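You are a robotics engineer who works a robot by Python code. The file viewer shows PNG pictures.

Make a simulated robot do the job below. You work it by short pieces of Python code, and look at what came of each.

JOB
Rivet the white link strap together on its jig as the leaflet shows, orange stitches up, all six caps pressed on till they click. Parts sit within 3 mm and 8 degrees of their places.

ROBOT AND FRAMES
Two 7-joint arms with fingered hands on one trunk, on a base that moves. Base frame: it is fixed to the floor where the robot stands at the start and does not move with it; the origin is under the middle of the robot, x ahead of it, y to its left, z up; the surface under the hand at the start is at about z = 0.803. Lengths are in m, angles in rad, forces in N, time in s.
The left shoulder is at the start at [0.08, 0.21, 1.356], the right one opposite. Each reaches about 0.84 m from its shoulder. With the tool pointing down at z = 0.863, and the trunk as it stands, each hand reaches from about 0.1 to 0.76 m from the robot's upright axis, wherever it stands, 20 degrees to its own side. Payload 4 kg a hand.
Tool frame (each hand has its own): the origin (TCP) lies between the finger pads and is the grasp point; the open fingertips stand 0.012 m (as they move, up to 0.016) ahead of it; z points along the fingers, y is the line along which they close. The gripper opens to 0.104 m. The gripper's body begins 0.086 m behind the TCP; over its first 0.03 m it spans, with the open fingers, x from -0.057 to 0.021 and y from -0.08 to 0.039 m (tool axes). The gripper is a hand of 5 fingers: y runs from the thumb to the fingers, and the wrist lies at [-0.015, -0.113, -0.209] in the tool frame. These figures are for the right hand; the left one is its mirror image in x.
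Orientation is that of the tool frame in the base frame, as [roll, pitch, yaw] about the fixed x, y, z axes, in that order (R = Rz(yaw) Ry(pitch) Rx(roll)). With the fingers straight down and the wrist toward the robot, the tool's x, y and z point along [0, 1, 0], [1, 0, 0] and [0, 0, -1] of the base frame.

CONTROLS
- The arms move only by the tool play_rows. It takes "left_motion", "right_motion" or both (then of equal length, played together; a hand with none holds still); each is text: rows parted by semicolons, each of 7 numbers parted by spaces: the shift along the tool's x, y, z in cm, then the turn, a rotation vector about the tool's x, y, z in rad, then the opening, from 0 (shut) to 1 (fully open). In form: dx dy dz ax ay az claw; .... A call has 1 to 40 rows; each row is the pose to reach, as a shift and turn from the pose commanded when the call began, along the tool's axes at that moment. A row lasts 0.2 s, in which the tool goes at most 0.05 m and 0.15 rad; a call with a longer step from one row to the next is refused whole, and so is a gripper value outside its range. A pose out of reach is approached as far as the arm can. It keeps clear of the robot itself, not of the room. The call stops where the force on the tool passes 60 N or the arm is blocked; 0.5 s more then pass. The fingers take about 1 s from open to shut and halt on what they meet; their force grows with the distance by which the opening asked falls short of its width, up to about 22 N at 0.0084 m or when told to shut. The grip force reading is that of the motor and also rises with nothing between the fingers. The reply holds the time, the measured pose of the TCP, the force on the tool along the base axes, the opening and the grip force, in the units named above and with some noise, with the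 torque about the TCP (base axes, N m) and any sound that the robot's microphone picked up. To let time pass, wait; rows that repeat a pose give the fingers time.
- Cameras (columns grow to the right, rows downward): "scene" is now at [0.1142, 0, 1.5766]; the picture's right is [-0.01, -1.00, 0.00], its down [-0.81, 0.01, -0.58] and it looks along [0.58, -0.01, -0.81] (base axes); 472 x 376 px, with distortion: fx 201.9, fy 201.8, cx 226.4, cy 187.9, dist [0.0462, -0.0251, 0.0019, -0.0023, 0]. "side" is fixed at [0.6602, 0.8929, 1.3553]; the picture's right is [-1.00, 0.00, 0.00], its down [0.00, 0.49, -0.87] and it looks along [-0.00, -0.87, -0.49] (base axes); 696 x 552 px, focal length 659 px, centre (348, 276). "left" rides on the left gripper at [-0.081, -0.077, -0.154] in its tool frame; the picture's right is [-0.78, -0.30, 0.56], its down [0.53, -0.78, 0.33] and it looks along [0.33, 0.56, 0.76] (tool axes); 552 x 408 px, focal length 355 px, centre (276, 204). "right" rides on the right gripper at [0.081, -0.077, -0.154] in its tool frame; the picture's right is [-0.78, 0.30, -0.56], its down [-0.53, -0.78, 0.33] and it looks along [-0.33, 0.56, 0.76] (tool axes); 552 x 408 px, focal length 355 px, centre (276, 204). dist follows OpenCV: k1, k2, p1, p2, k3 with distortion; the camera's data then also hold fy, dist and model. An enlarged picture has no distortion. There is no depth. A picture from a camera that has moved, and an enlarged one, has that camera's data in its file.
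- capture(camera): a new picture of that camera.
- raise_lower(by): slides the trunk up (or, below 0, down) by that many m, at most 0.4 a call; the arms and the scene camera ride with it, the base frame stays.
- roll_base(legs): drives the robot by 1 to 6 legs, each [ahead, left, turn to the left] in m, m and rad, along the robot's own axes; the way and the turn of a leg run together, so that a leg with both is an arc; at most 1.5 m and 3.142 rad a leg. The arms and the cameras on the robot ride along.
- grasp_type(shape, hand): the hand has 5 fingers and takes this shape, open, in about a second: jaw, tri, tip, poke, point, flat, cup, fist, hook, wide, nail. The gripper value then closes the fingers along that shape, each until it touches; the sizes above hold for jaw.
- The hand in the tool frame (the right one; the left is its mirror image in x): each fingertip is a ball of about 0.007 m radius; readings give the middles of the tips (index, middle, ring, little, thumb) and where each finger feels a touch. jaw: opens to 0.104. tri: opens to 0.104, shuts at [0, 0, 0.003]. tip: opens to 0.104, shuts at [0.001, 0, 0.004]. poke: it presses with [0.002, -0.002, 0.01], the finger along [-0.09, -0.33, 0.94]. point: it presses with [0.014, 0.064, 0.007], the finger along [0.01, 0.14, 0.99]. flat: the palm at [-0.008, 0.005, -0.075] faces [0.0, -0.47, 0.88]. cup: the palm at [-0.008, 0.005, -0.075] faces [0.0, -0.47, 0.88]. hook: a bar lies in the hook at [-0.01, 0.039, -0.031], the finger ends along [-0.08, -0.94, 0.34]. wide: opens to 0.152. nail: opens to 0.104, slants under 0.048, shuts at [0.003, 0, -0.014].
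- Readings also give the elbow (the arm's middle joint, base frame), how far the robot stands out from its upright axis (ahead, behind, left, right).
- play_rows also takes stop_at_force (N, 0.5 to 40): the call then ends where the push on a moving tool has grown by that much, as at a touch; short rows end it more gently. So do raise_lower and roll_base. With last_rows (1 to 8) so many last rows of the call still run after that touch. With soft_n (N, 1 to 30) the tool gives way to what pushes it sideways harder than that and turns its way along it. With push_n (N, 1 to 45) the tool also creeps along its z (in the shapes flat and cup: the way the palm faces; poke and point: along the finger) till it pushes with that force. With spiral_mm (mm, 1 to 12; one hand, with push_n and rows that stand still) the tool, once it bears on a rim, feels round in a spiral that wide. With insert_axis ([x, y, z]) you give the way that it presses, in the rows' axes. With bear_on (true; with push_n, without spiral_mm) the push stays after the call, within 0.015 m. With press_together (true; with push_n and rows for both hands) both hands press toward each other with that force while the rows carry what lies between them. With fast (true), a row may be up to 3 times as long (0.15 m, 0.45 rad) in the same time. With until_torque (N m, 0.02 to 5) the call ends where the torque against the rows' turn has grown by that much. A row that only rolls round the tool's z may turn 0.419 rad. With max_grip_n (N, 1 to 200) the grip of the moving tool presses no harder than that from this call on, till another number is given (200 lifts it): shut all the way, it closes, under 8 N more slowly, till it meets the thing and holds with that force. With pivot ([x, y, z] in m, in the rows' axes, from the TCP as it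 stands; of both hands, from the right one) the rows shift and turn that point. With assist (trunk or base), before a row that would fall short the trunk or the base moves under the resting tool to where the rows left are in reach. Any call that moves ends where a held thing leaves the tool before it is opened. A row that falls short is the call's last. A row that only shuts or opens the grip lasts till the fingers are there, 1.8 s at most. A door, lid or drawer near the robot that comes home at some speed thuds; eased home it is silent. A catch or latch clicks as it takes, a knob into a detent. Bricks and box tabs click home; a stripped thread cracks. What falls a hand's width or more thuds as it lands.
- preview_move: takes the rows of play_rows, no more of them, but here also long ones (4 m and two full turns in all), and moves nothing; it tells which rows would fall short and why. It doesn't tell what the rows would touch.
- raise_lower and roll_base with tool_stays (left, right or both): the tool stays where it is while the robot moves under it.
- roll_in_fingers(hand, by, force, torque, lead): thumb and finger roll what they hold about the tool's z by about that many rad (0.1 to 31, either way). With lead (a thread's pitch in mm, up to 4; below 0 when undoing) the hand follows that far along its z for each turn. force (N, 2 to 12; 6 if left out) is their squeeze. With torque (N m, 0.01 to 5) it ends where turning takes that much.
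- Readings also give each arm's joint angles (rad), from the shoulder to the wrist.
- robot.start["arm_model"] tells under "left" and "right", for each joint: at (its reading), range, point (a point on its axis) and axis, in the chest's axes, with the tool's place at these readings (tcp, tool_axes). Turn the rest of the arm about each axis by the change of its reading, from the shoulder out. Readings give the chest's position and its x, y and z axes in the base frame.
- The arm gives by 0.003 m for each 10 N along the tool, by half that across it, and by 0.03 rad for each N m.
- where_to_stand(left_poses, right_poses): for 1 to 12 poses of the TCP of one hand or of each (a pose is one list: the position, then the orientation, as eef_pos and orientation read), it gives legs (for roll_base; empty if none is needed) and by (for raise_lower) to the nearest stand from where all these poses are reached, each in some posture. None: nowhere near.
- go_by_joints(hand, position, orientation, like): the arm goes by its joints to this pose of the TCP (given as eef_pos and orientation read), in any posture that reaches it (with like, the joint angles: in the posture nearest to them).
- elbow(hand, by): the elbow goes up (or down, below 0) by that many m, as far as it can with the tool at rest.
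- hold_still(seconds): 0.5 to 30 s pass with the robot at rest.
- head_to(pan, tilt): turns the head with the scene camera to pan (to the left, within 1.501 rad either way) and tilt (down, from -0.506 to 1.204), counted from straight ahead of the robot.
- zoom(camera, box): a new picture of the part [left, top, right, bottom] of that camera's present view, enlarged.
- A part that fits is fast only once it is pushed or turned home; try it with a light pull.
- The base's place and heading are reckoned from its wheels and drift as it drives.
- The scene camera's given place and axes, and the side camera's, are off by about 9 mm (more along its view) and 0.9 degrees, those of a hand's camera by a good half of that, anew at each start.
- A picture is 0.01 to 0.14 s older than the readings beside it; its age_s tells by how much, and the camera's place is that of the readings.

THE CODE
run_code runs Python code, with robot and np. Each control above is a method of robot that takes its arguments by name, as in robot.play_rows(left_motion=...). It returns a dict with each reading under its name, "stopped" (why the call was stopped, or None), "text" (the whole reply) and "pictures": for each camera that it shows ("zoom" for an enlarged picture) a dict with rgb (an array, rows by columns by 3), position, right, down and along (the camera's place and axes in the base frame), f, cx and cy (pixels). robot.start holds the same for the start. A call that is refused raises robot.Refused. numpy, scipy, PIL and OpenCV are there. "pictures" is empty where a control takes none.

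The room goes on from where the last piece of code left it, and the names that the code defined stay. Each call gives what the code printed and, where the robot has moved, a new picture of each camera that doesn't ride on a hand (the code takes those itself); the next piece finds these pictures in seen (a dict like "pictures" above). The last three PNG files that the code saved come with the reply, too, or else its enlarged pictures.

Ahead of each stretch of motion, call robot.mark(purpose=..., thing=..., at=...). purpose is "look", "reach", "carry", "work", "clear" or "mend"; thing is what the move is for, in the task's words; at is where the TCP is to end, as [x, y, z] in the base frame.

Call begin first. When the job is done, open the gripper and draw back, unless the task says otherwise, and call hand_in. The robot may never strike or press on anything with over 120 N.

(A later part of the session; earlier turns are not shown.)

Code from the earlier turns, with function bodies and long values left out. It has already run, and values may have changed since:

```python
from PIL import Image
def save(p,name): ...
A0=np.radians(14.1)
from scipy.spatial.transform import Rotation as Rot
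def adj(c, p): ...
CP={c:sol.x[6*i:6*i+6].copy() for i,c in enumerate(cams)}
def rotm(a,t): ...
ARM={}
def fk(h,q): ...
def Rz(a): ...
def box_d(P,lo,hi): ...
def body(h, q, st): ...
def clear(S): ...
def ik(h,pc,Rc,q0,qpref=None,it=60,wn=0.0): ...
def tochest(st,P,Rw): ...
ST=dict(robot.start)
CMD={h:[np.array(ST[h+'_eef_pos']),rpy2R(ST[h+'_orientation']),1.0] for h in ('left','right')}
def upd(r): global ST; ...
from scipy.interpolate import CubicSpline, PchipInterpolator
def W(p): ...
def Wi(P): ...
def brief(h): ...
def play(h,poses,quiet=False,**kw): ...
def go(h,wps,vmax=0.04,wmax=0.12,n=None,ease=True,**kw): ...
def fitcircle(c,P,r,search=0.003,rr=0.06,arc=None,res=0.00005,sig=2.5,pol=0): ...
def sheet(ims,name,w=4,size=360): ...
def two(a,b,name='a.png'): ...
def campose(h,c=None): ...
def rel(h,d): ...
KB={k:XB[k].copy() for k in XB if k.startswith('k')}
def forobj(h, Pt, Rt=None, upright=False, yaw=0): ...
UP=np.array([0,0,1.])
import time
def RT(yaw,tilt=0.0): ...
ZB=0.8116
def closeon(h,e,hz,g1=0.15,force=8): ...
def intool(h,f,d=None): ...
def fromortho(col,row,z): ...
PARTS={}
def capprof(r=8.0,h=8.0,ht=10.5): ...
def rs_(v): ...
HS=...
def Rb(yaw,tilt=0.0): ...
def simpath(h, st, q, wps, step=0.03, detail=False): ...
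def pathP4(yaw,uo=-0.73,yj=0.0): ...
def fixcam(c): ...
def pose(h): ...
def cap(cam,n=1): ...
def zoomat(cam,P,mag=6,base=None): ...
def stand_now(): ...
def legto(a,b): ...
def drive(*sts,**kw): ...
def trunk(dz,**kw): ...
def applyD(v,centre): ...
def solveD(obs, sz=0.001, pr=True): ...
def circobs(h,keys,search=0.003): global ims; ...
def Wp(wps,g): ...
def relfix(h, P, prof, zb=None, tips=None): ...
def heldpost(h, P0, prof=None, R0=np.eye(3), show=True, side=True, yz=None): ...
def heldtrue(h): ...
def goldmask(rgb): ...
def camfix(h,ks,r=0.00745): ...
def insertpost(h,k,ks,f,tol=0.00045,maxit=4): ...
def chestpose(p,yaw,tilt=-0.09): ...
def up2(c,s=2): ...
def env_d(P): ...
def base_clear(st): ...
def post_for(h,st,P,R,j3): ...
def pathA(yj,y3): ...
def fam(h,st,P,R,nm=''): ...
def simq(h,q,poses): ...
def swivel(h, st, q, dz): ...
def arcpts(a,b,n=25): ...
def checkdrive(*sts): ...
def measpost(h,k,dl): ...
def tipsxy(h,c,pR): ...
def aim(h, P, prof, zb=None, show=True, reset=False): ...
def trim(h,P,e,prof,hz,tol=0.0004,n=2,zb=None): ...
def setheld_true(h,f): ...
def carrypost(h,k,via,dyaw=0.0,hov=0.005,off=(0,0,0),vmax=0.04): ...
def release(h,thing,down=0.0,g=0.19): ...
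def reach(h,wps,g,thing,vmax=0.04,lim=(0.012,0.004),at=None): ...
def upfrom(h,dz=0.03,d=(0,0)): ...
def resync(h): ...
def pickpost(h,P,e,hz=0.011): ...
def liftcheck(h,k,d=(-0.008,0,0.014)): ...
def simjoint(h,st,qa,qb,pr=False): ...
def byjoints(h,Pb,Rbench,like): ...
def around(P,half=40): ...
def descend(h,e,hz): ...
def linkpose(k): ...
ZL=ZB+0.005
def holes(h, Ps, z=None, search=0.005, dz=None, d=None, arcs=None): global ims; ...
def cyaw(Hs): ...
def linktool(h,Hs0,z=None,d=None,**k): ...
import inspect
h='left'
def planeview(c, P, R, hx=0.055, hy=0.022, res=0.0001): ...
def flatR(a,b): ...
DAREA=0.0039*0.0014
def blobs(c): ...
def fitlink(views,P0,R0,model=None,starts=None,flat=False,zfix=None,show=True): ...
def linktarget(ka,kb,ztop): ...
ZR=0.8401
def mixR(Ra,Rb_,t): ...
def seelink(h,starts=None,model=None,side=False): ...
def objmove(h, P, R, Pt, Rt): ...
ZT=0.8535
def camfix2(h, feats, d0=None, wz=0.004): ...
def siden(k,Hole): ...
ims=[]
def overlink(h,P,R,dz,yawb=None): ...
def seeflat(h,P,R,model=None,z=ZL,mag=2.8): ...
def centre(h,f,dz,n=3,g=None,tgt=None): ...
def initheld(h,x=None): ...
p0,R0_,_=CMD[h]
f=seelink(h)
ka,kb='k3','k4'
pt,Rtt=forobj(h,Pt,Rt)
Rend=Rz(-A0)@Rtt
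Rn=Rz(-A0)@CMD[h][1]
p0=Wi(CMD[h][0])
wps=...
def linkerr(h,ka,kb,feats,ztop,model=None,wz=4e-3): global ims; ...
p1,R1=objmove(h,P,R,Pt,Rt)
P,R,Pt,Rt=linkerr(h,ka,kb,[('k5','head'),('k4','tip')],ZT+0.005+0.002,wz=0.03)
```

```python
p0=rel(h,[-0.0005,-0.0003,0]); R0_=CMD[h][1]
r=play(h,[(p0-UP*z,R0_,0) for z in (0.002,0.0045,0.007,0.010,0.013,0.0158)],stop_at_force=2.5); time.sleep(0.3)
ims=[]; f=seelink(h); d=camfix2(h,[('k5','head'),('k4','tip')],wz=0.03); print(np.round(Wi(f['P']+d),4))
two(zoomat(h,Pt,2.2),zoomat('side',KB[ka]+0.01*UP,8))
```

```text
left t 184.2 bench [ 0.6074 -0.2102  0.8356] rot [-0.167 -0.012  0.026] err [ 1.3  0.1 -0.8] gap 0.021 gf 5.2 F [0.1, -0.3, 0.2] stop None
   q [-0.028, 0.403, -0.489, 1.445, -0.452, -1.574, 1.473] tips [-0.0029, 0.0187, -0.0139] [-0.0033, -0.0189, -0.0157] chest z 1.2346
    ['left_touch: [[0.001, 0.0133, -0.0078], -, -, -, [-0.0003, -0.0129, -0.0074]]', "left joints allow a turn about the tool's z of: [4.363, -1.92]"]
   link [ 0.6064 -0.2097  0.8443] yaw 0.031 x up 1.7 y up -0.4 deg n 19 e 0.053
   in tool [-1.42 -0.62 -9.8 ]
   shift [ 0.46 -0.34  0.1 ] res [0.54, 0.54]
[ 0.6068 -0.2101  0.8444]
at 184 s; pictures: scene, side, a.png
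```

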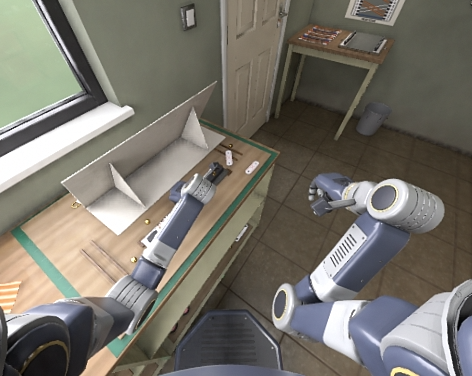

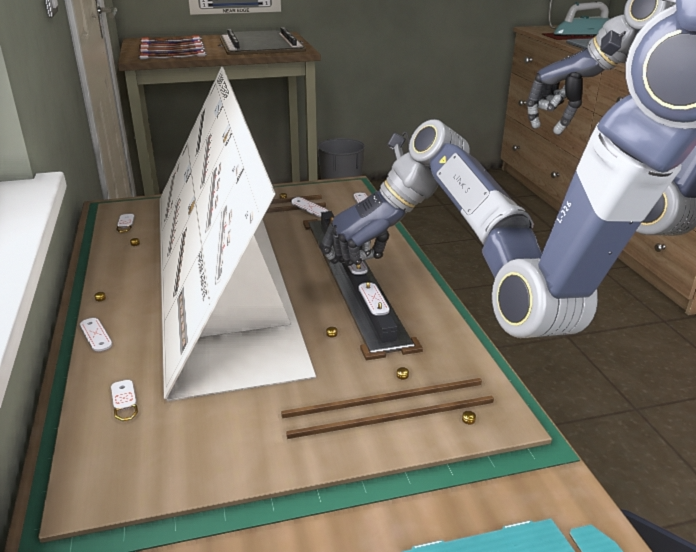

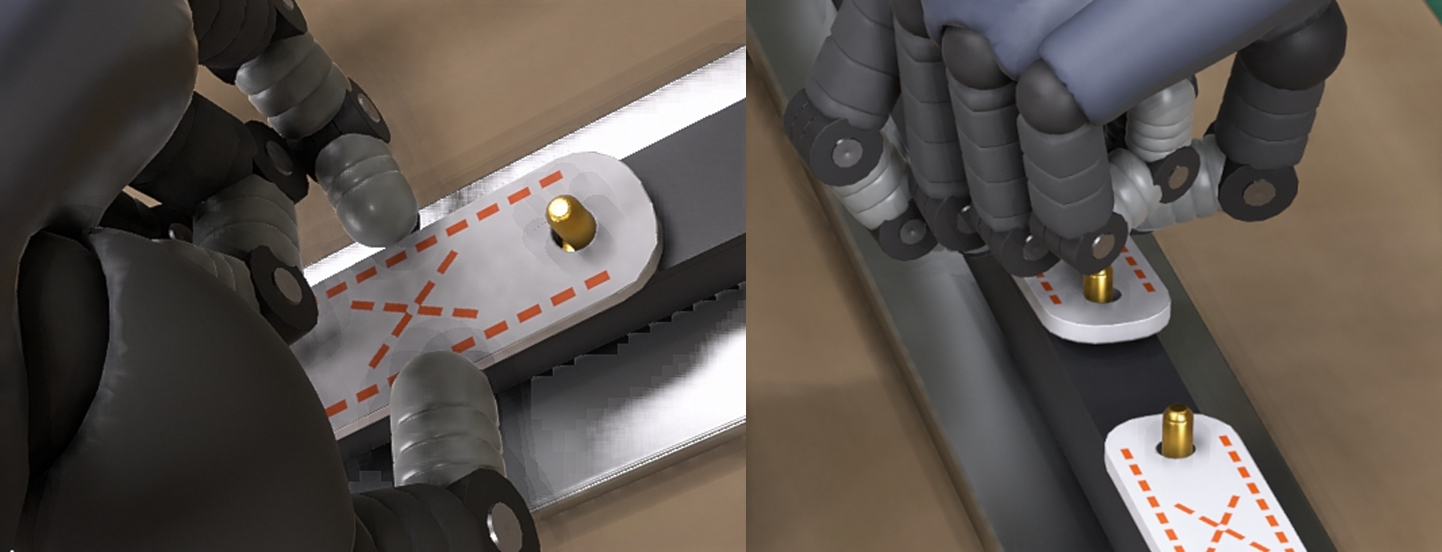

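```python
release(h,'link',down=0.0005,g=0.33)
Pa=W([0.9649,-0.0065,ZL]); Pb=W([0.958,0.05,ZL])
cs=adj(zoomat('side',(Pa+Pb)/2,6),CP['side']); save(cs,'b.png')
Image.fromarray(planeview(cs,Pa+0.025*flatR(Pb,Pa)[:,0],flatR(Pb,Pa))).save('a.png')
g=fitlink([adj(zoomat('side',Pt,6),CP['side'])],Pt-0.0154*UP,Rt)
print(np.round(HS,3).tolist())
```

```text
link [ 0.6074 -0.2115  0.8436] yaw 0.035 x up -0.2 y up -0.4 deg n 7 e 0.018
[[-0.015, -0.113, -0.209, 0.043], [-0.015, -0.094, -0.185, 0.043], [-0.015, -0.076, -0.161, 0.043], [-0.015, -0.057, -0.138, 0.043], [-0.015, -0.039, -0.114, 0.043], [-0.015, -0.02, -0.09, 0.043], [-0.015, -0.113, -0.209, 0.052], [0.081, -0.077, -0.154, 0.026], [0.0, -0.043, -0.1, 0.02], [0.0, -0.041, -0.08, 0.02], [0.0, -0.04, -0.06, 0.02], [0.0, -0.035, -0.04, 0.011], [0.0, -0.028, -0.02, 0.011], [0.0, -0.022, 0.0, 0.011], [0.005, 0.025, -0.08, 0.013], [0.005, 0.03, -0.06, 0.013], [0.005, 0.035, -0.04, 0.013], [-0.04, 0.025, -0.08, 0.015], [-0.04, 0.03, -0.05, 0.015], [0.0, 0.022, 0.0, 0.009]]
at 186 s; pictures: scene, side, b.png, a.png
```

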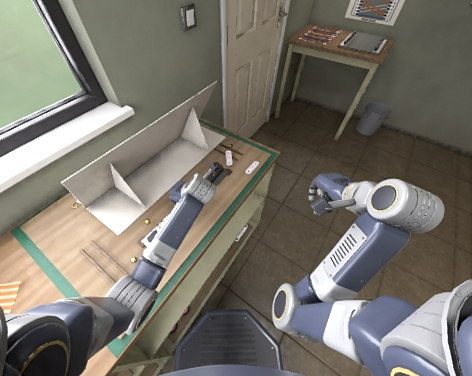

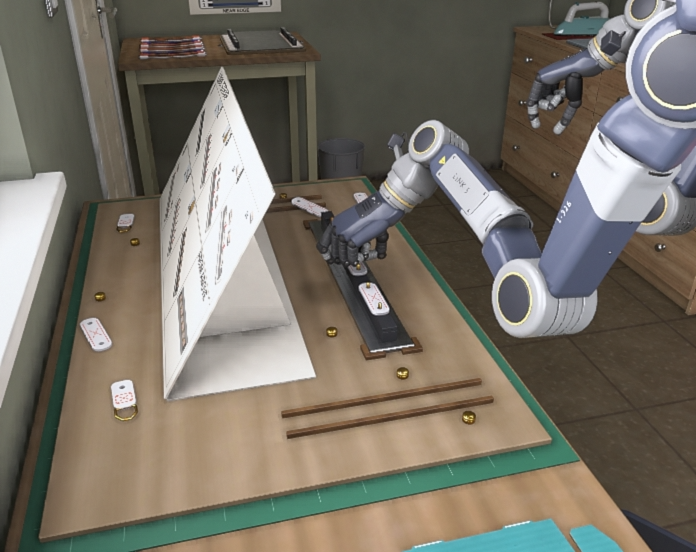

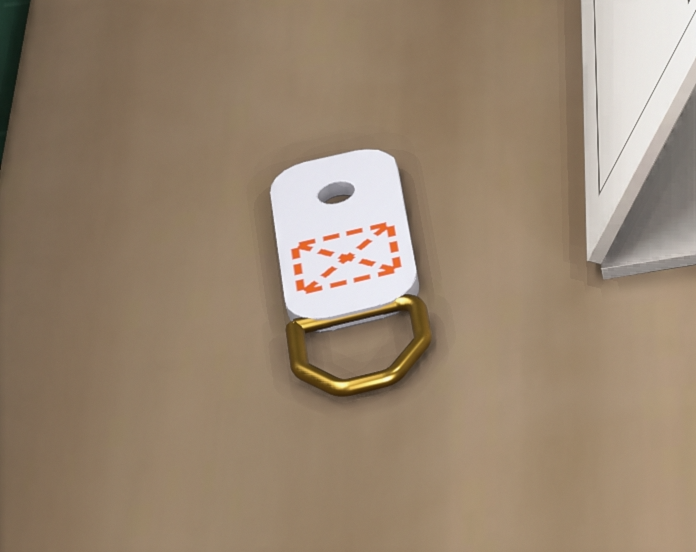

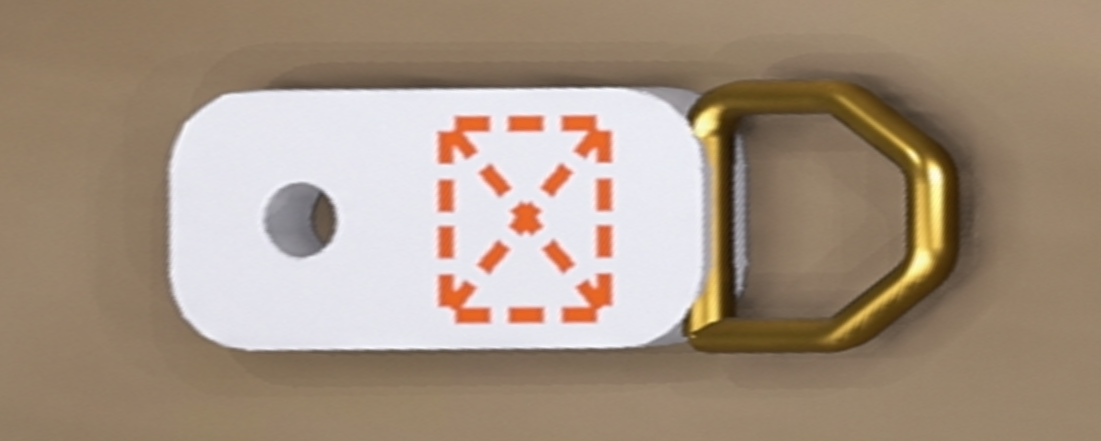

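```python
# tab template from T1
cs=adj(zoomat('side',(Pa+Pb)/2,6),CP['side']); Ra=flatR(Pb,Pa); fh=fitcircle(cs,Pa,0.00365,0.003,0.05,pol=1); Pa=fh['P']
im=planeview(cs,Pa+0.025*Ra[:,0]+0.00025*UP,Ra); b=blobs(dict(rgb=im)); pts=np.c_[(b[:,0]-0.5)*0.0001-0.055+0.025,0.022-(b[:,1]-0.5)*0.0001,b[:,2]*1e-8]; pts=pts[(pts[:,0]<0.034)&(pts[:,0]>0.01)]; print(np.round(pts*[1000,1000,1e6],2))
P2=W([0.976,-0.52,ZL]); c2=adj(zoomat('side',P2,8),CP['side']); Image.fromarray(planeview(c2,P2,flatR(W([0,1,0]),W([0,0,0])),hy=0.03)).save('a.png')
def allsol(h,st,P,R):
    pc,Rc=tochest(st,np.array(P,float),R); sol=None
    for j3 in (-0.5,0.5,-1.5,1.5):
        for j1 in (0.8,0,-0.8):
            q,e=ik(h,pc,Rc,[j1,0.5,j3,1.3,0,-1,0],it=25)
            if e<2e-4: sol=q; break
        if sol is not None: break
    if sol is None: return []
    lim=ARM[h]['lim']; out=[sol]
    for sg in (1,-1):
        q=sol.copy(); last=None
        for i in range(25):
            p,R_,pts,axs=fk(h,q); J=np.vstack([np.cross(axs,p-pts).T,0.25*axs.T]); nvec=np.linalg.svd(J)[2][-1]
            if last is None: nvec*=sg*np.sign(nvec[2])
            elif nvec@last<0: nvec=-nvec
            last=nvec; q=simq(h,q+0.25*nvec,[(pc,Rc)])[-1]
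            if np.minimum(q-lim[:,0],lim[:,1]-q).min()<0.04: break
            out.append(q.copy())
    res=[]
    for q in out:
        pw,_,S,pts=body(h,q,st); c=clear(S); tb=(box_d(S[len(HS):,:3],[0.455,-0.679,0],[1.07,2,0.84])-S[len(HS):,3]).min()
        if np.linalg.norm(pw-P)<0.001: res.append((min(min(c.values()),tb),np.minimum(q-lim[:,0],lim[:,1]-q).min(),q,pts[3]))
    return res
for yaw in (0.0,0.2,0.4):
  for st in [(0.79,-0.965,2.36,-0.1),(0.79,-0.965,1.57,-0.1),(0.65,-0.965,1.57,-0.1),(0.65,-0.965,2.0,-0.1),(0.5,-0.965,1.57,-0.1),(0.5,-0.965,1.1,-0.1),(0.35,-0.93,1.2,-0.15)]:
    for hh in ('right','left'):
        r_=allsol(hh,st,np.array([0.976,-0.52,0.8055]),Rb(yaw))
        if r_:
            b_=max(r_,key=lambda x:min(x[0],0.02)+0.02*min(x[1],0.4)); print(yaw,st,hh,'clear %.3f jm %.2f'%b_[:2],np.round(b_[2],2),np.round(b_[3],2))
```

```text
[[16.36  8.26 11.66]
 [22.86  9.65  4.32]
 [29.3   8.34 11.61]
 [19.8   3.96  3.68]
 [25.95  4.    3.69]
 [14.89  2.44  3.68]
 [30.71  2.53  3.65]
 [22.89  0.11  6.24]
 [30.72 -2.13  3.65]
 [14.91 -2.24  3.68]
 [19.64 -3.7   3.7 ]
 [26.15 -3.65  3.68]
 [29.38 -8.07 11.45]
 [16.37 -8.16 11.71]
 [22.92 -9.5   4.11]]
0.0 (0.79, -0.965, 2.36, -0.1) right clear 0.004 jm 0.38 [ 1.3  -0.21 -0.49  1.85 -0.75 -1.62  1.48] [ 0.85 -0.83  0.97]
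0.0 (0.79, -0.965, 1.57, -0.1) right clear 0.004 jm 0.56 [-1.2   0.69  1.41  1.34 -1.33 -1.44  1.53] [ 0.82 -0.83  1.02]
0.0 (0.79, -0.965, 1.57, -0.1) left clear 0.004 jm 0.76 [-1.11  0.93  1.32  0.85 -0.26 -1.22 -1.51] [ 0.8  -0.79  1.07]
0.0 (0.65, -0.965, 1.57, -0.1) right clear 0.004 jm 0.36 [-0.08  0.24  0.11  1.44 -0.67 -1.65  1.48] [ 0.85 -0.83  0.96]
0.0 (0.65, -0.965, 2.0, -0.1) right clear 0.004 jm 0.37 [-0.96 -0.16  1.46  1.7  -0.49 -1.64  1.46] [ 0.85 -0.83  0.96]
0.0 (0.5, -0.965, 1.57, -0.1) right clear 0.004 jm 0.46 [ 1.17  0.6  -1.23  1.32 -0.08 -1.54  1.57] [ 0.87 -0.84  1.01]
0.0 (0.5, -0.965, 1.1, -0.1) right clear 0.004 jm 0.57 [ 0.1   0.74 -0.64  0.84 -0.23 -1.43  1.54] [ 0.84 -0.83  1.02]
0.0 (0.35, -0.93, 1.2, -0.15) right clear 0.004 jm 0.68 [ 0.71  1.01 -1.25  0.89  0.3  -1.32  1.45] [ 0.81 -0.83  1.04]
0.2 (0.79, -0.965, 2.36, -0.1) right clear 0.009 jm 0.50 [ 0.97 -0.27 -0.19  1.91 -0.68 -1.51  1.36] [ 0.87 -0.85  0.97]
0.2 (0.79, -0.965, 1.57, -0.1) right clear 0.009 jm 0.58 [-1.29  0.58  1.39  1.43 -1.2  -1.4   1.38] [ 0.84 -0.86  1.  ]
0.2 (0.79, -0.965, 1.57, -0.1) left clear 0.004 jm 0.66 [-1.21  0.9   1.35  0.96 -0.25 -1.13 -1.34] [ 0.8  -0.82  1.07]
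0.2 (0.65, -0.965, 1.57, -0.1) right clear 0.009 jm 0.44 [ 0.29  0.17 -0.31  1.53 -0.58 -1.57  1.36] [ 0.88 -0.85  0.96]
0.2 (0.65, -0.965, 2.0, -0.1) right clear 0.009 jm 0.41 [-0.96 -0.48  1.2   1.77 -0.2  -1.6   1.59] [ 0.95 -0.85  0.99]
0.2 (0.5, -0.965, 1.57, -0.1) right clear 0.009 jm 0.59 [ 1.28  0.54 -1.26  1.39 -0.11 -1.42  1.36] [ 0.86 -0.86  1.  ]
0.2 (0.5, -0.965, 1.1, -0.1) right clear 0.009 jm 0.68 [ 0.1   0.64 -0.49  0.96 -0.33 -1.32  1.29] [ 0.82 -0.85  1.01]
0.2 (0.35, -0.93, 1.2, -0.15) right clear 0.009 jm 0.79 [ 0.8   0.99 -1.29  0.98  0.32 -1.22  1.28] [ 0.81 -0.85  1.04]
0.4 (0.79, -0.965, 2.36, -0.1) right clear 0.012 jm 0.61 [ 1.01 -0.35 -0.17  1.96 -0.64 -1.34  1.16] [ 0.86 -0.88  0.98]
0.4 (0.79, -0.965, 1.57, -0.1) right clear 0.012 jm 0.50 [-1.37  0.43  1.34  1.51 -1.03 -1.39  1.24] [ 0.88 -0.88  0.98]
0.4 (0.79, -0.965, 1.57, -0.1) left clear 0.007 jm 0.57 [-1.3   0.87  1.37  1.04 -0.28 -1.03 -1.13] [ 0.8  -0.84  1.06]
0.4 (0.65, -0.965, 1.57, -0.1) right clear 0.012 jm 0.57 [ 0.52  0.11 -0.51  1.6  -0.54 -1.44  1.17] [ 0.88 -0.87  0.96]
0.4 (0.65, -0.965, 1.57, -0.1) left clear -0.010 jm 0.20 [-1.    1.23  2.36  0.23 -1.82 -0.5  -0.7 ] [ 0.69 -0.74  1.17]
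0.4 (0.65, -0.965, 2.0, -0.1) right clear 0.012 jm 0.72 [ 0.47 -0.14  0.23  1.82 -0.48 -1.28  0.95] [ 0.8  -0.86  0.96]
0.4 (0.5, -0.965, 1.57, -0.1) right clear 0.012 jm 0.44 [ 1.43  0.6  -1.44  1.45 -0.01 -1.29  1.24] [ 0.88 -0.88  1.01]
0.4 (0.5, -0.965, 1.1, -0.1) right clear 0.012 jm 0.78 [ 0.18  0.58 -0.53  1.05 -0.28 -1.22  1.08] [ 0.82 -0.87  1.  ]
0.4 (0.35, -0.93, 1.2, -0.15) right clear 0.012 jm 0.88 [ 0.85  0.9  -1.15  1.04  0.27 -1.13  0.99] [ 0.8  -0.87  1.01]
at 186 s; pictures: a.png
```

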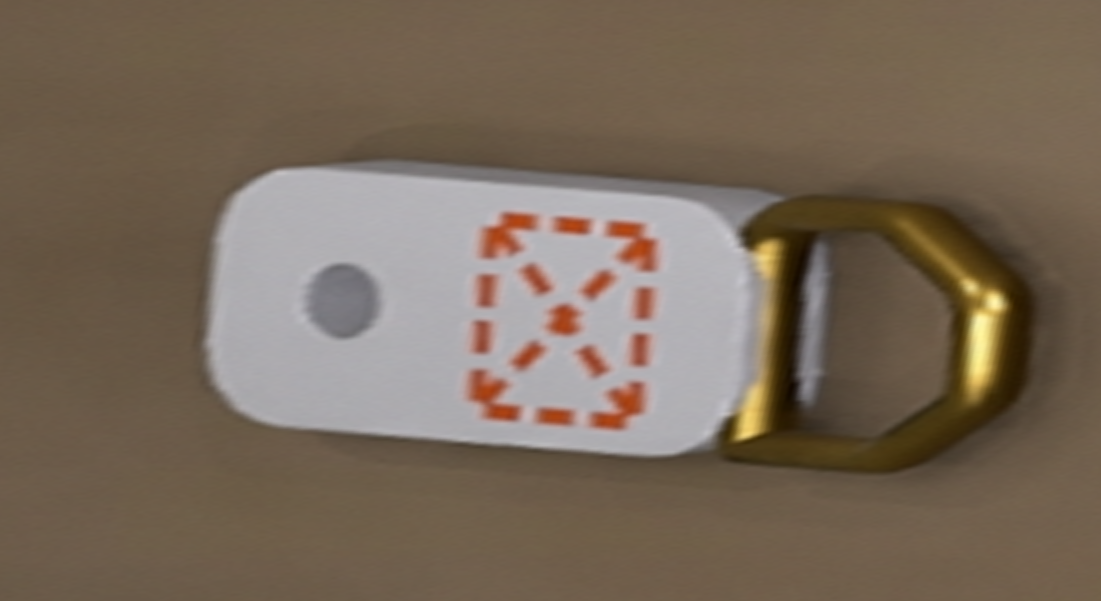

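```python
TABM=np.array([[0.0229+x*1e-3,y*1e-3,0.00025,a*1e-6] for x,y,a in [(0,0,6.2),(0,9.58,4.2),(0,-9.58,4.2)]+[(sx*6.48,sy*8.2,11.6) for sx in(-1,1) for sy in(-1,1)]+[(sx*3.17,sy*3.83,3.68) for sx in(-1,1) for sy in(-1,1)]+[(sx*7.9,sy*2.33,3.67) for sx in(-1,1) for sy in(-1,1)]])
TABM[:,3]*=DAREA/3.9e-6*0.85
src=inspect.getsource(fitlink).replace("M=DASH if model is None else model;","M=DASH if model is None else model[:,:3]; AR=np.full(len(M),DAREA) if model is None else model[:,3];").replace("ea=DAREA*s*s","ea0=s*s").replace("i=D[:,j].argmin()\n","i=D[:,j].argmin(); ea=ea0*AR[i]\n").replace("best['H']=[P+0.03*R[:,0],P-0.03*R[:,0]]","best['H']=[P+0.03*R[:,0],P-0.03*R[:,0]] if model is None else [P]")
exec(src)
fT=fitlink([cs],Pa,Ra,model=TABM,flat=True,zfix=ZL); print(Wi(Pa))
HS0=HS.copy(); HSP=np.vstack([HS0[:8],[[0,-0.035,-0.09,0.02],[0,-0.03,-0.06,0.02],[0,-0.01,-0.03,0.015],[0.008,0.03,-0.075,0.012],[0.011,0.05,-0.045,0.011],[0.013,0.06,-0.02,0.009],[0.014,0.063,0,0.007],[-0.04,0.025,-0.08,0.015],[-0.04,0.025,-0.05,0.015],[-0.015,0.025,-0.04,0.015]]])
FT={'left':np.array([-0.014,0.063,0.0]),'right':np.array([0.014,0.063,0.0])}
def tipat(h,p,yaw,z): R=Rb(yaw); return np.array([p[0],p[1],z])-R@FT[h],R
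def trail(path_,ax,L=0.049):
    pp=PchipInterpolator(np.arange(len(path_)),np.array(path_))(np.linspace(0,len(path_)-1,200)); c=pp[0]-L*ax
    for i,p in enumerate(pp):
        d=(p-c)/np.linalg.norm(p-c); c=p-L*d
        if i%33==0: print('   tip',np.round(p,3),'hole',np.round(p-0.0535*d,3),'pick yaw %.2f'%np.arctan2(d[0],-d[1]))
ring=Wi(fT['P']+0.0495*fT['R'][:,0]); print(ring)
dragT=[ring[:2],(0.957,0.085),(0.945,0.128),(0.915,0.163),(0.875,0.174),(0.835,0.163),(0.803,0.143)]
trail(dragT,(Rz(-A0)@fT['R'])[:2,0])
HS=HSP; ZF=ZB+0.0006+0.007
Rn=Rz(-A0)@CMD[h][1]; p0=Wi(CMD[h][0]); q=np.array(ST[h+'_joint angles'])
w1=[(p0+[0,0.001,0.025],Rn),((0.63,0.0,0.885),Rb(-0.4)),((0.77,0.16,0.875),Rb(-0.75)),((0.90,0.14,0.852),Rb(-0.9)),tipat(h,ring,-0.95,ZF+0.018)]
m,q=simpath(h,stand_now(),q,w1,detail=True); print(m)
w2=[tipat(h,p,y,ZF) for p,y in zip(dragT,(-0.95,-0.9,-0.85,-0.8,-0.8,-0.8,-0.8))]
m,q=simpath(h,stand_now(),q,w2,detail=True); print(m)
w3=[tipat(h,dragT[-1],-0.8,ZF+0.018),tipat(h,(0.93,0.1),-1.0,ZF+0.022),tipat(h,(0.98,0.0),-1.2,ZF+0.02),tipat(h,(0.9966,-0.1126),-1.25,ZF+0.02)]
m,q=simpath(h,stand_now(),q,w3,detail=True); print(m)
```

```text
link [ 0.9648 -0.0066  0.8166] yaw 0.126 x up 0.0 y up 0.0 deg n 15 e 0.042
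[ 0.96485  -0.006525  0.8166  ]
[0.95861667 0.04254692 0.8166    ]
   tip [0.959 0.043] hole [ 0.965 -0.011] pick yaw -3.02
   tip [0.957 0.085] hole [0.961 0.031] pick yaw -3.06
   tip [0.945 0.128] hole [0.956 0.075] pick yaw -2.94
   tip [0.916 0.163] hole [0.943 0.117] pick yaw -2.61
   tip [0.876 0.174] hole [0.92  0.144] pick yaw -2.18
   tip [0.836 0.163] hole [0.889 0.157] pick yaw -1.69
   tip [0.804 0.144] hole [0.856 0.156] pick yaw -1.33
    [ 0.606 -0.21   0.837] q [-0.03  0.4  -0.49  1.44 -0.45 -1.57  1.47] elbow [0.46 0.12 0.95] {'leaf': 0.173, 'sill': 0.376, 'wall': 0.406, 'guss': 0.116}
    [ 0.606 -0.209  0.861] q [-0.03  0.43 -0.48  1.49 -0.44 -1.63  1.44] elbow [0.47 0.12 0.96] {'leaf': 0.161, 'sill': 0.371, 'wall': 0.406, 'guss': 0.12}
    [0.63  0.    0.885] q [ 0.43 -0.15 -0.29  2.18 -0.27 -1.43  0.34] elbow [0.35 0.24 0.94] {'leaf': 0.117, 'sill': 0.354, 'wall': 0.392, 'guss': 0.078}
    [0.77  0.16  0.875] q [ 0.84  0.21  0.29  1.81  0.45 -1.6  -0.83] elbow [0.44 0.19 0.94] {'leaf': 0.082, 'sill': 0.209, 'wall': 0.251, 'guss': 0.2}
    [0.9   0.14  0.852] q [ 0.88  0.62  0.25  1.17  0.41 -1.45 -1.04] elbow [0.56 0.19 0.98] {'leaf': 0.051, 'sill': 0.08, 'wall': 0.12, 'guss': 0.218}
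    [0.933 0.102 0.837] q [ 0.84  0.74  0.22  0.93  0.41 -1.33 -1.07] elbow [0.58 0.18 1.  ] {'leaf': 0.044, 'sill': 0.053, 'wall': 0.087, 'guss': 0.19}
{'leaf': 0.044, 'sill': 0.053, 'wall': 0.087, 'guss': 0.063, 'jm': 0.342, 'err': 0.0, 'table': 0.031}
    [0.933 0.102 0.837] q [ 0.84  0.74  0.22  0.93  0.41 -1.33 -1.07] elbow [0.58 0.18 1.  ] {'leaf': 0.044, 'sill': 0.053, 'wall': 0.087, 'guss': 0.19}
    [0.933 0.102 0.819] q [ 0.84  0.73  0.23  0.89  0.41 -1.28 -1.1 ] elbow [0.58 0.18 1.  ] {'leaf': 0.039, 'sill': 0.064, 'wall': 0.087, 'guss': 0.191}
    [0.929 0.143 0.819] q [ 0.9   0.7   0.25  0.94  0.41 -1.31 -1.12] elbow [0.58 0.19 0.99] {'leaf': 0.061, 'sill': 0.068, 'wall': 0.091, 'guss': 0.225}
    [0.914 0.185 0.819] q [ 0.97  0.65  0.27  1.02  0.42 -1.36 -1.14] elbow [0.56 0.2  0.98] {'leaf': 0.093, 'sill': 0.08, 'wall': 0.107, 'guss': 0.258}
    [0.881 0.218 0.819] q [ 1.01  0.54  0.3   1.18  0.43 -1.43 -1.15] elbow [0.54 0.21 0.97] {'leaf': 0.123, 'sill': 0.109, 'wall': 0.14, 'guss': 0.285}
    [0.841 0.229 0.819] q [ 1.03  0.43  0.32  1.35  0.46 -1.5  -1.16] elbow [0.51 0.21 0.95] {'leaf': 0.136, 'sill': 0.146, 'wall': 0.18, 'guss': 0.29}
    [0.801 0.218 0.819] q [ 0.99  0.29  0.32  1.52  0.5  -1.53 -1.13] elbow [0.47 0.2  0.94] {'leaf': 0.134, 'sill': 0.185, 'wall': 0.22, 'guss': 0.265}
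    [0.769 0.198 0.819] q [ 0.95  0.17  0.31  1.65  0.52 -1.51 -1.07] elbow [0.43 0.2  0.94] {'leaf': 0.129, 'sill': 0.216, 'wall': 0.252, 'guss': 0.237}
{'leaf': 0.039, 'sill': 0.053, 'wall': 0.087, 'guss': 0.19, 'jm': 0.48, 'err': 0.0, 'table': 0.031}
    [0.769 0.198 0.819] q [ 0.95  0.17  0.31  1.65  0.52 -1.51 -1.07] elbow [0.43 0.2  0.94] {'leaf': 0.129, 'sill': 0.216, 'wall': 0.252, 'guss': 0.237}
    [0.769 0.198 0.837] q [ 0.95  0.19  0.31  1.69  0.51 -1.57 -1.04] elbow [0.44 0.2  0.94] {'leaf': 0.124, 'sill': 0.212, 'wall': 0.252, 'guss': 0.236}
    [0.908 0.161 0.841] q [ 0.95  0.68  0.24  1.04  0.45 -1.47 -1.2 ] elbow [0.57 0.2  0.99] {'leaf': 0.065, 'sill': 0.075, 'wall': 0.112, 'guss': 0.25}
    [0.97  0.064 0.839] q [ 0.85  1.03  0.18  0.43  0.47 -1.25 -1.33] elbow [0.64 0.18 1.06] {'leaf': 0.062, 'sill': 0.024, 'wall': 0.05, 'guss': 0.193}
    [ 0.99  -0.048  0.839] q [ 0.69  1.22  0.25  0.07  0.4  -0.98 -1.29] elbow [0.66 0.13 1.11] {'leaf': 0.028, 'sill': 0.015, 'wall': 0.043, 'guss': 0.108}
{'leaf': 0.028, 'sill': 0.01, 'wall': 0.037, 'guss': 0.108, 'jm': -0.032, 'err': 0.011, 'table': 0.031}
at 186 s; pictures: none, as the robot has not moved
```

```python
def tipat(h,p,yaw,z,tilt=0.0): R=Rb(yaw,tilt); return np.array([p[0],p[1],z])-R@FT[h],R
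a,b=[W(np.r_[p[:2],ZL]) for p in PARTS['L3']]
cs=adj(zoomat('side',(a+b)/2,6),CP['side']); fL=fitlink([cs],(a+b)/2,flatR(a,b),flat=True,zfix=ZL); hl=Wi(fL['H'][0]); print(hl)
q0=simpath(h,stand_now(),np.array(ST[h+'_joint angles']),w1+w2)[1]
for dzt in (0,-0.04):
  st=stand_now()+[0,0,0,dzt]; qq=simq(h,q0,[tochest(st,*w2[-1])]*3)[-1]
  for yaw in (-0.9,-1.0,-1.1,-1.2):
    for tl in (0,-0.1,-0.16):
        w3=[tipat(h,dragT[-1],-0.8,ZF+0.018),tipat(h,(0.93,0.1),-0.95,ZF+0.02,tl),tipat(h,(0.98,0.0),yaw,ZF+0.018,tl),tipat(h,hl,yaw,ZF+0.015,tl),tipat(h,hl,yaw,ZF+0.003,tl)]
        m,q=simpath(h,st,qq,w3); print(dzt,yaw,tl,m,np.round(q,2))
```

```text
link [ 1.0063 -0.1411  0.8166] yaw 0.333 x up 0.0 y up 0.0 deg n 26 e 0.040
[ 0.99648992 -0.11278737  0.8166    ]
0 -0.9 0 {'leaf': 0.0, 'sill': 0.029, 'wall': 0.052, 'guss': 0.068, 'jm': 0.374, 'err': 0.0, 'table': 0.031} [ 0.6   0.97  0.16  0.47  0.32 -0.95 -0.81]
0 -0.9 -0.1 {'leaf': -0.01, 'sill': 0.035, 'wall': 0.055, 'guss': 0.07, 'jm': 0.437, 'err': 0.0, 'table': 0.031} [ 0.6   0.89  0.19  0.56  0.41 -0.9  -0.9 ]
0 -0.9 -0.16 {'leaf': -0.019, 'sill': 0.039, 'wall': 0.056, 'guss': 0.072, 'jm': 0.439, 'err': 0.0, 'table': 0.031} [ 0.61  0.85  0.21  0.59  0.48 -0.86 -0.97]
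0 -1.0 0 {'leaf': 0.011, 'sill': 0.026, 'wall': 0.046, 'guss': 0.082, 'jm': 0.218, 'err': 0.0, 'table': 0.031} [ 0.63  1.06  0.17  0.32  0.38 -0.94 -0.97]
0 -1.0 -0.1 {'leaf': -0.002, 'sill': 0.031, 'wall': 0.048, 'guss': 0.086, 'jm': 0.313, 'err': 0.0, 'table': 0.031} [ 0.64  0.97  0.2   0.41  0.48 -0.91 -1.06]
0 -1.0 -0.16 {'leaf': -0.011, 'sill': 0.035, 'wall': 0.05, 'guss': 0.089, 'jm': 0.344, 'err': 0.0, 'table': 0.031} [ 0.65  0.93  0.22  0.44  0.55 -0.89 -1.13]
0 -1.1 0 {'leaf': 0.017, 'sill': 0.018, 'wall': 0.04, 'guss': 0.096, 'jm': 0.041, 'err': 0.002, 'table': 0.031} [ 0.67  1.15  0.2   0.14  0.41 -0.92 -1.13]
0 -1.1 -0.1 {'leaf': 0.007, 'sill': 0.026, 'wall': 0.042, 'guss': 0.102, 'jm': 0.079, 'err': 0.0, 'table': 0.031} [ 0.69  1.1   0.21  0.18  0.54 -0.9  -1.25]
0 -1.1 -0.16 {'leaf': -0.001, 'sill': 0.031, 'wall': 0.043, 'guss': 0.106, 'jm': 0.117, 'err': 0.0, 'table': 0.031} [ 0.7   1.06  0.23  0.22  0.61 -0.89 -1.32]
0 -1.2 0 {'leaf': 0.021, 'sill': 0.016, 'wall': 0.041, 'guss': 0.103, 'jm': 0.132, 'err': 0.011, 'table': 0.031} [ 0.65  1.14  0.42  0.23  0.23 -1.03 -1.24]
0 -1.2 -0.1 {'leaf': 0.008, 'sill': 0.018, 'wall': 0.039, 'guss': 0.113, 'jm': -0.016, 'err': 0.008, 'table': 0.031} [ 0.71  1.15  0.31  0.08  0.49 -0.91 -1.38]
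0 -1.2 -0.16 {'leaf': 0.001, 'sill': 0.022, 'wall': 0.04, 'guss': 0.118, 'jm': 0.011, 'err': 0.008, 'table': 0.031} [ 0.72  1.12  0.35  0.11  0.53 -0.91 -1.45]
-0.04 -0.9 0 {'leaf': -0.003, 'sill': 0.029, 'wall': 0.052, 'guss': 0.068, 'jm': 0.31, 'err': 0.0, 'table': -0.009} [ 0.6   0.97  0.14  0.6   0.3  -1.07 -0.74]
-0.04 -0.9 -0.1 {'leaf': -0.01, 'sill': 0.035, 'wall': 0.055, 'guss': 0.07, 'jm': 0.315, 'err': 0.0, 'table': -0.009} [ 0.6   0.89  0.18  0.69  0.38 -1.01 -0.82]
-0.04 -0.9 -0.16 {'leaf': -0.019, 'sill': 0.039, 'wall': 0.056, 'guss': 0.072, 'jm': 0.315, 'err': 0.0, 'table': -0.009} [ 0.6   0.85  0.2   0.72  0.44 -0.98 -0.87]
-0.04 -1.0 0 {'leaf': 0.009, 'sill': 0.026, 'wall': 0.046, 'guss': 0.082, 'jm': 0.31, 'err': 0.0, 'table': -0.009} [ 0.63  1.04  0.15  0.48  0.36 -1.07 -0.89]
-0.04 -1.0 -0.1 {'leaf': -0.002, 'sill': 0.031, 'wall': 0.048, 'guss': 0.086, 'jm': 0.315, 'err': 0.0, 'table': -0.009} [ 0.63  0.96  0.18  0.57  0.45 -1.03 -0.97]
-0.04 -1.0 -0.16 {'leaf': -0.011, 'sill': 0.035, 'wall': 0.05, 'guss': 0.089, 'jm': 0.315, 'err': 0.0, 'table': -0.009} [ 0.64  0.92  0.2   0.6   0.51 -1.   -1.03]
-0.04 -1.1 0 {'leaf': 0.018, 'sill': 0.018, 'wall': 0.04, 'guss': 0.097, 'jm': 0.2, 'err': 0.0, 'table': -0.009} [ 0.66  1.14  0.15  0.3   0.41 -1.05 -1.05]
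-0.04 -1.1 -0.1 {'leaf': 0.007, 'sill': 0.026, 'wall': 0.042, 'guss': 0.102, 'jm': 0.298, 'err': 0.0, 'table': -0.009} [ 0.67  1.05  0.19  0.4   0.5  -1.04 -1.13]
-0.04 -1.1 -0.16 {'leaf': -0.001, 'sill': 0.031, 'wall': 0.043, 'guss': 0.106, 'jm': 0.315, 'err': 0.0, 'table': -0.009} [ 0.68  1.01  0.21  0.43  0.56 -1.02 -1.18]
-0.04 -1.2 0 {'leaf': 0.025, 'sill': 0.011, 'wall': 0.034, 'guss': 0.111, 'jm': -0.018, 'err': 0.003, 'table': -0.009} [ 0.69  1.25  0.18  0.08  0.44 -1.01 -1.21]
-0.04 -1.2 -0.1 {'leaf': 0.016, 'sill': 0.016, 'wall': 0.036, 'guss': 0.119, 'jm': 0.012, 'err': 0.0, 'table': -0.009} [ 0.71  1.2   0.2   0.11  0.55 -1.   -1.31]
-0.04 -1.2 -0.16 {'leaf': 0.009, 'sill': 0.02, 'wall': 0.037, 'guss': 0.124, 'jm': 0.06, 'err': 0.0, 'table': -0.009} [ 0.72  1.16  0.22  0.16  0.61 -1.   -1.37]
at 186 s; pictures: 1161_zoom.png
```

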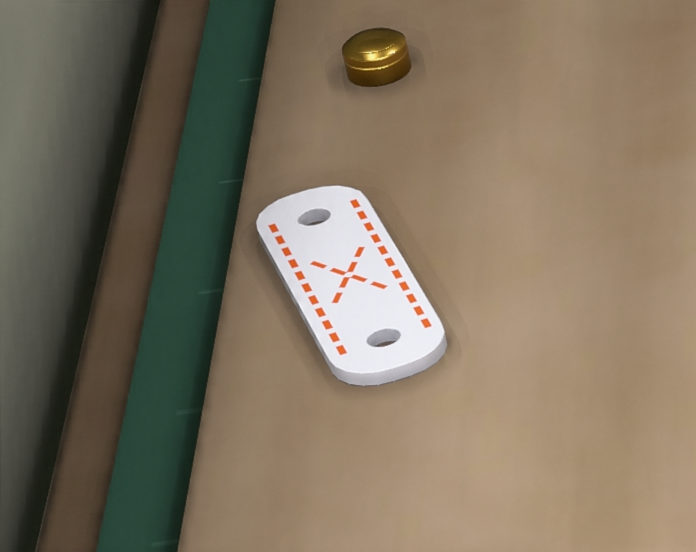

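```python
def tipat(h,p,yaw,z,tilt=0.0,roll=0.0): R=Rb(yaw,tilt)@rotm([0,1,0],roll); return np.array([p[0],p[1],z])-R@FT[h],R
st=stand_now()
for yaw in (-0.9,-0.95,-1.0):
    for ro in (-0.1,-0.05,0,0.05):
        w3=[tipat(h,dragT[-1],-0.8,ZF+0.018),tipat(h,(0.93,0.1),-0.95,ZF+0.02,0,ro),tipat(h,(0.98,0.0),yaw,ZF+0.018,0,ro),tipat(h,hl,yaw,ZF+0.015,0,ro),tipat(h,hl,yaw,ZF+0.003,0,ro)]
        m,q=simpath(h,st,q0,w3); S=body(h,q,st)[2]; i=(env_d(S[:,:3])['leaf']-S[:,3]).argmin(); print(yaw,ro,m,np.round(q[3],2),i)
```

```text
-0.9 -0.1 {'leaf': 0.014, 'sill': 0.029, 'wall': 0.046, 'guss': 0.083, 'jm': 0.214, 'err': 0.0, 'table': 0.031} 0.31 24
-0.9 -0.05 {'leaf': 0.008, 'sill': 0.03, 'wall': 0.049, 'guss': 0.075, 'jm': 0.301, 'err': 0.0, 'table': 0.031} 0.4 24
-0.9 0 {'leaf': 0.0, 'sill': 0.029, 'wall': 0.052, 'guss': 0.068, 'jm': 0.374, 'err': 0.0, 'table': 0.031} 0.47 25
-0.9 0.05 {'leaf': -0.007, 'sill': 0.029, 'wall': 0.054, 'guss': 0.061, 'jm': 0.435, 'err': 0.0, 'table': 0.031} 0.54 25
-0.95 -0.1 {'leaf': 0.02, 'sill': 0.025, 'wall': 0.042, 'guss': 0.09, 'jm': 0.095, 'err': 0.0, 'table': 0.031} 0.19 24
-0.95 -0.05 {'leaf': 0.012, 'sill': 0.028, 'wall': 0.045, 'guss': 0.082, 'jm': 0.213, 'err': 0.0, 'table': 0.031} 0.31 24
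-0.95 0 {'leaf': 0.007, 'sill': 0.027, 'wall': 0.049, 'guss': 0.075, 'jm': 0.304, 'err': 0.0, 'table': 0.031} 0.4 24
-0.95 0.05 {'leaf': -0.001, 'sill': 0.027, 'wall': 0.051, 'guss': 0.068, 'jm': 0.379, 'err': 0.0, 'table': 0.031} 0.48 25
-1.0 -0.1 {'leaf': 0.024, 'sill': 0.021, 'wall': 0.039, 'guss': 0.096, 'jm': 0.022, 'err': 0.002, 'table': 0.031} 0.12 7
-1.0 -0.05 {'leaf': 0.019, 'sill': 0.024, 'wall': 0.042, 'guss': 0.089, 'jm': 0.097, 'err': 0.0, 'table': 0.031} 0.2 24
-1.0 0 {'leaf': 0.011, 'sill': 0.026, 'wall': 0.046, 'guss': 0.082, 'jm': 0.218, 'err': 0.0, 'table': 0.031} 0.32 24
-1.0 0.05 {'leaf': 0.005, 'sill': 0.025, 'wall': 0.048, 'guss': 0.075, 'jm': 0.311, 'err': 0.0, 'table': 0.031} 0.41 7
at 186 s; pictures: none, as the robot has not moved
```

```python
resync(h)
Rn=Rz(-A0)@CMD[h][1]; p0=Wi(CMD[h][0]); pr,Rr=tipat(h,ring,-0.95,ZF+0.028)
w1=[(p0+[0,0.001,0.025],Rn),((0.63,0.0,0.885),Rb(-0.4)),((0.77,0.15,0.875),Rb(-0.75)),((0.89,0.13,0.856),Rb(-0.9)),(pr,Rr)]
HS=HS0
reach(h,w1,0.33,'D-ring tab',vmax=0.045,at=pr-[0,0,0.028])
r=upd(robot.grasp_type(shape='point',hand=h)); CMD[h][2]=1.0; HS=HSP; brief(h); print(ST[h+'_fingertips'])
time.sleep(0.2)
f=seeflat(h,fT['P'],fT['R'],model=TABM,mag=4); two(cap(h),f['ims'][0]); save(zoomat('side',fT['P']+0.03*UP,3),'b.png')
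```

```text
{'leaf': 0.058, 'sill': 0.049, 'wall': 0.084, 'guss': 0.087, 'jm': 0.347, 'err': 0.0, 'table': 0.031}
left t 191.4 bench [0.9333 0.1027 0.8485] rot [ 0.006  0.001 -0.949] err [-0.3  0.7  1.3] gap 0.0338 gf 0.1 F [0.3, 0.3, -0.8] stop None
   q [0.852, 0.731, 0.183, 0.984, 0.422, -1.36, -1.033] tips [-0.0022, 0.0237, -0.0142] [-0.002, -0.0258, -0.0144] chest z 1.2354
    ["left joints allow a turn about the tool's z of: [0.698, -2.618]"]
left t 193.0 bench [0.9332 0.1027 0.8484] rot [ 0.006  0.001 -0.949] err [-0.4  0.7  1.2] gap 0.0 gf 0.1 F [-0.2, -0.7, 0.1] stop None
   q [0.852, 0.731, 0.183, 0.984, 0.422, -1.36, -1.033] tips [-0.0141, 0.0677, -0.0018] [-0.0179, 0.0336, -0.0271] chest z 1.2354
[[-0.0141, 0.0677, -0.0018], [0.0102, -0.0079, -0.052], [0.0251, -0.0098, -0.0569], [0.0393, -0.0096, -0.0616], [-0.0179, 0.0336, -0.0271]]
   link [ 0.9642 -0.0054  0.8151] yaw 0.126 x up -0.1 y up 0.2 deg n 15 e 0.045
   in tool [-36.86 105.34  31.11] dyaw 1.075
at 193 s; pictures: scene, side, a.png, b.png
```

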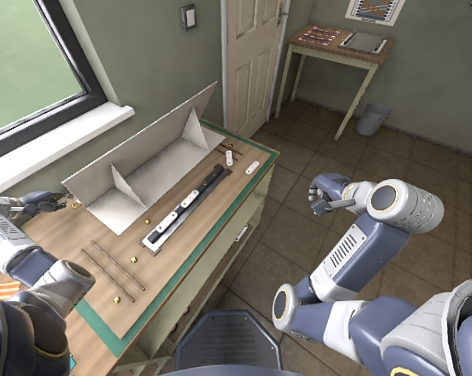

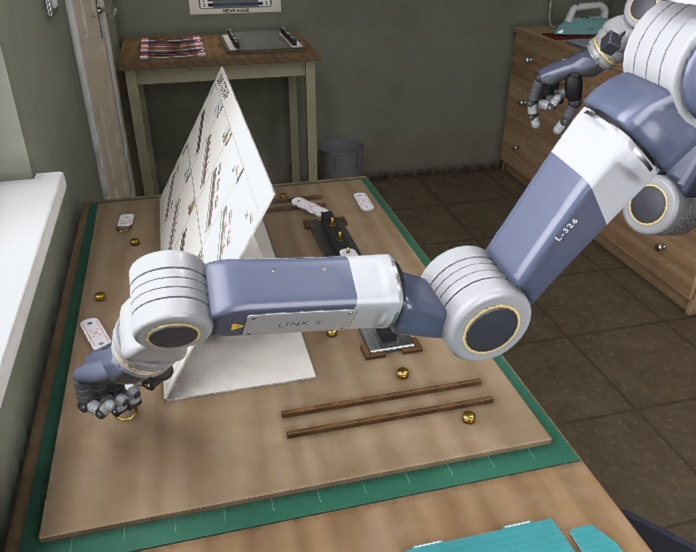

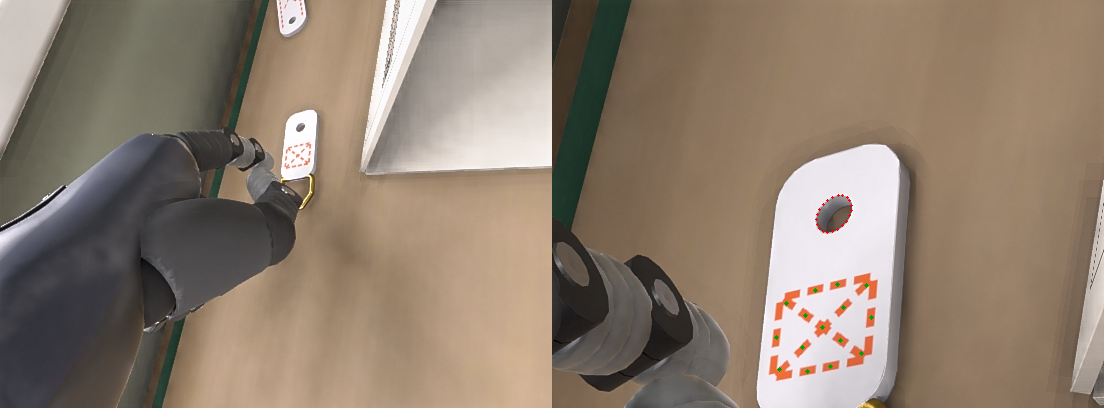

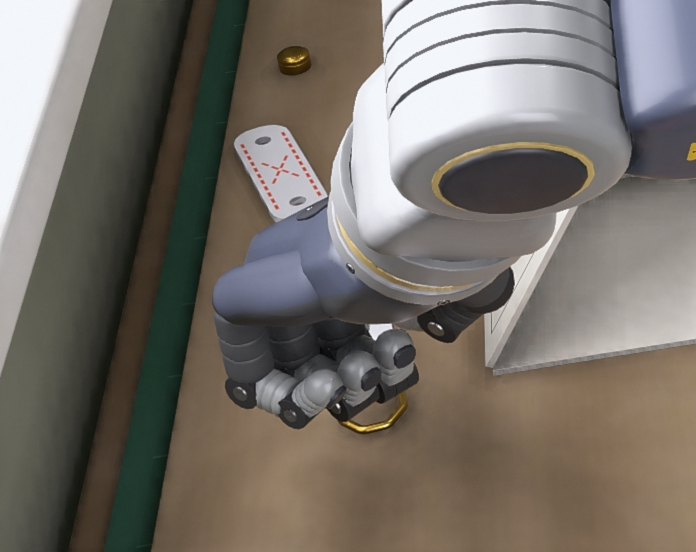

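```python
FT['left']=np.array([-0.0141,0.0665,-0.001]); FT['right']=FT['left']*[-1,1,1]
p_,R_=campose(h); ringT=R_.T@(f['P']+0.0495*f['R'][:,0]-p_); e=ringT-FT[h]; print(np.round(e*1000,1)); e[2]=0.024
go(h,[(CMD[h][0]+CMD[h][1]@e,None,1)],n=4); time.sleep(0.3)
f=seeflat(h,fT['P'],fT['R'],model=TABM,mag=3); p_,R_=campose(h); ringT=R_.T@(f['P']+0.0495*f['R'][:,0]-p_); print(np.round((ringT-FT[h])*1000,1))
two(zoomat(h,W(ring),4),zoomat('side',W(ring),6))
```

```text
[ 0.8 -4.7 32.4]
left t 194.3 bench [0.9309 0.1049 0.8256] rot [ 0.004  0.002 -0.949] err [ 0.  -1.3  2.4] gap 0.0 gf 0.1 F [0.5, 0.4, 0.8] stop None
   q [0.859, 0.705, 0.188, 0.948, 0.433, -1.311, -1.073] tips [-0.0137, 0.0629, -0.0008] [-0.0177, 0.0316, -0.0268] chest z 1.2354
    ["left joints allow a turn about the tool's z of: [0.698, -2.443]"]
   link [ 0.9638 -0.0048  0.8149] yaw 0.124 x up -0.3 y up 0.2 deg n 15 e 0.049
   in tool [-36.37 110.11   7.81] dyaw 1.075
[1.3 0.1 9.3]
at 194 s; pictures: scene, side, a.png
```

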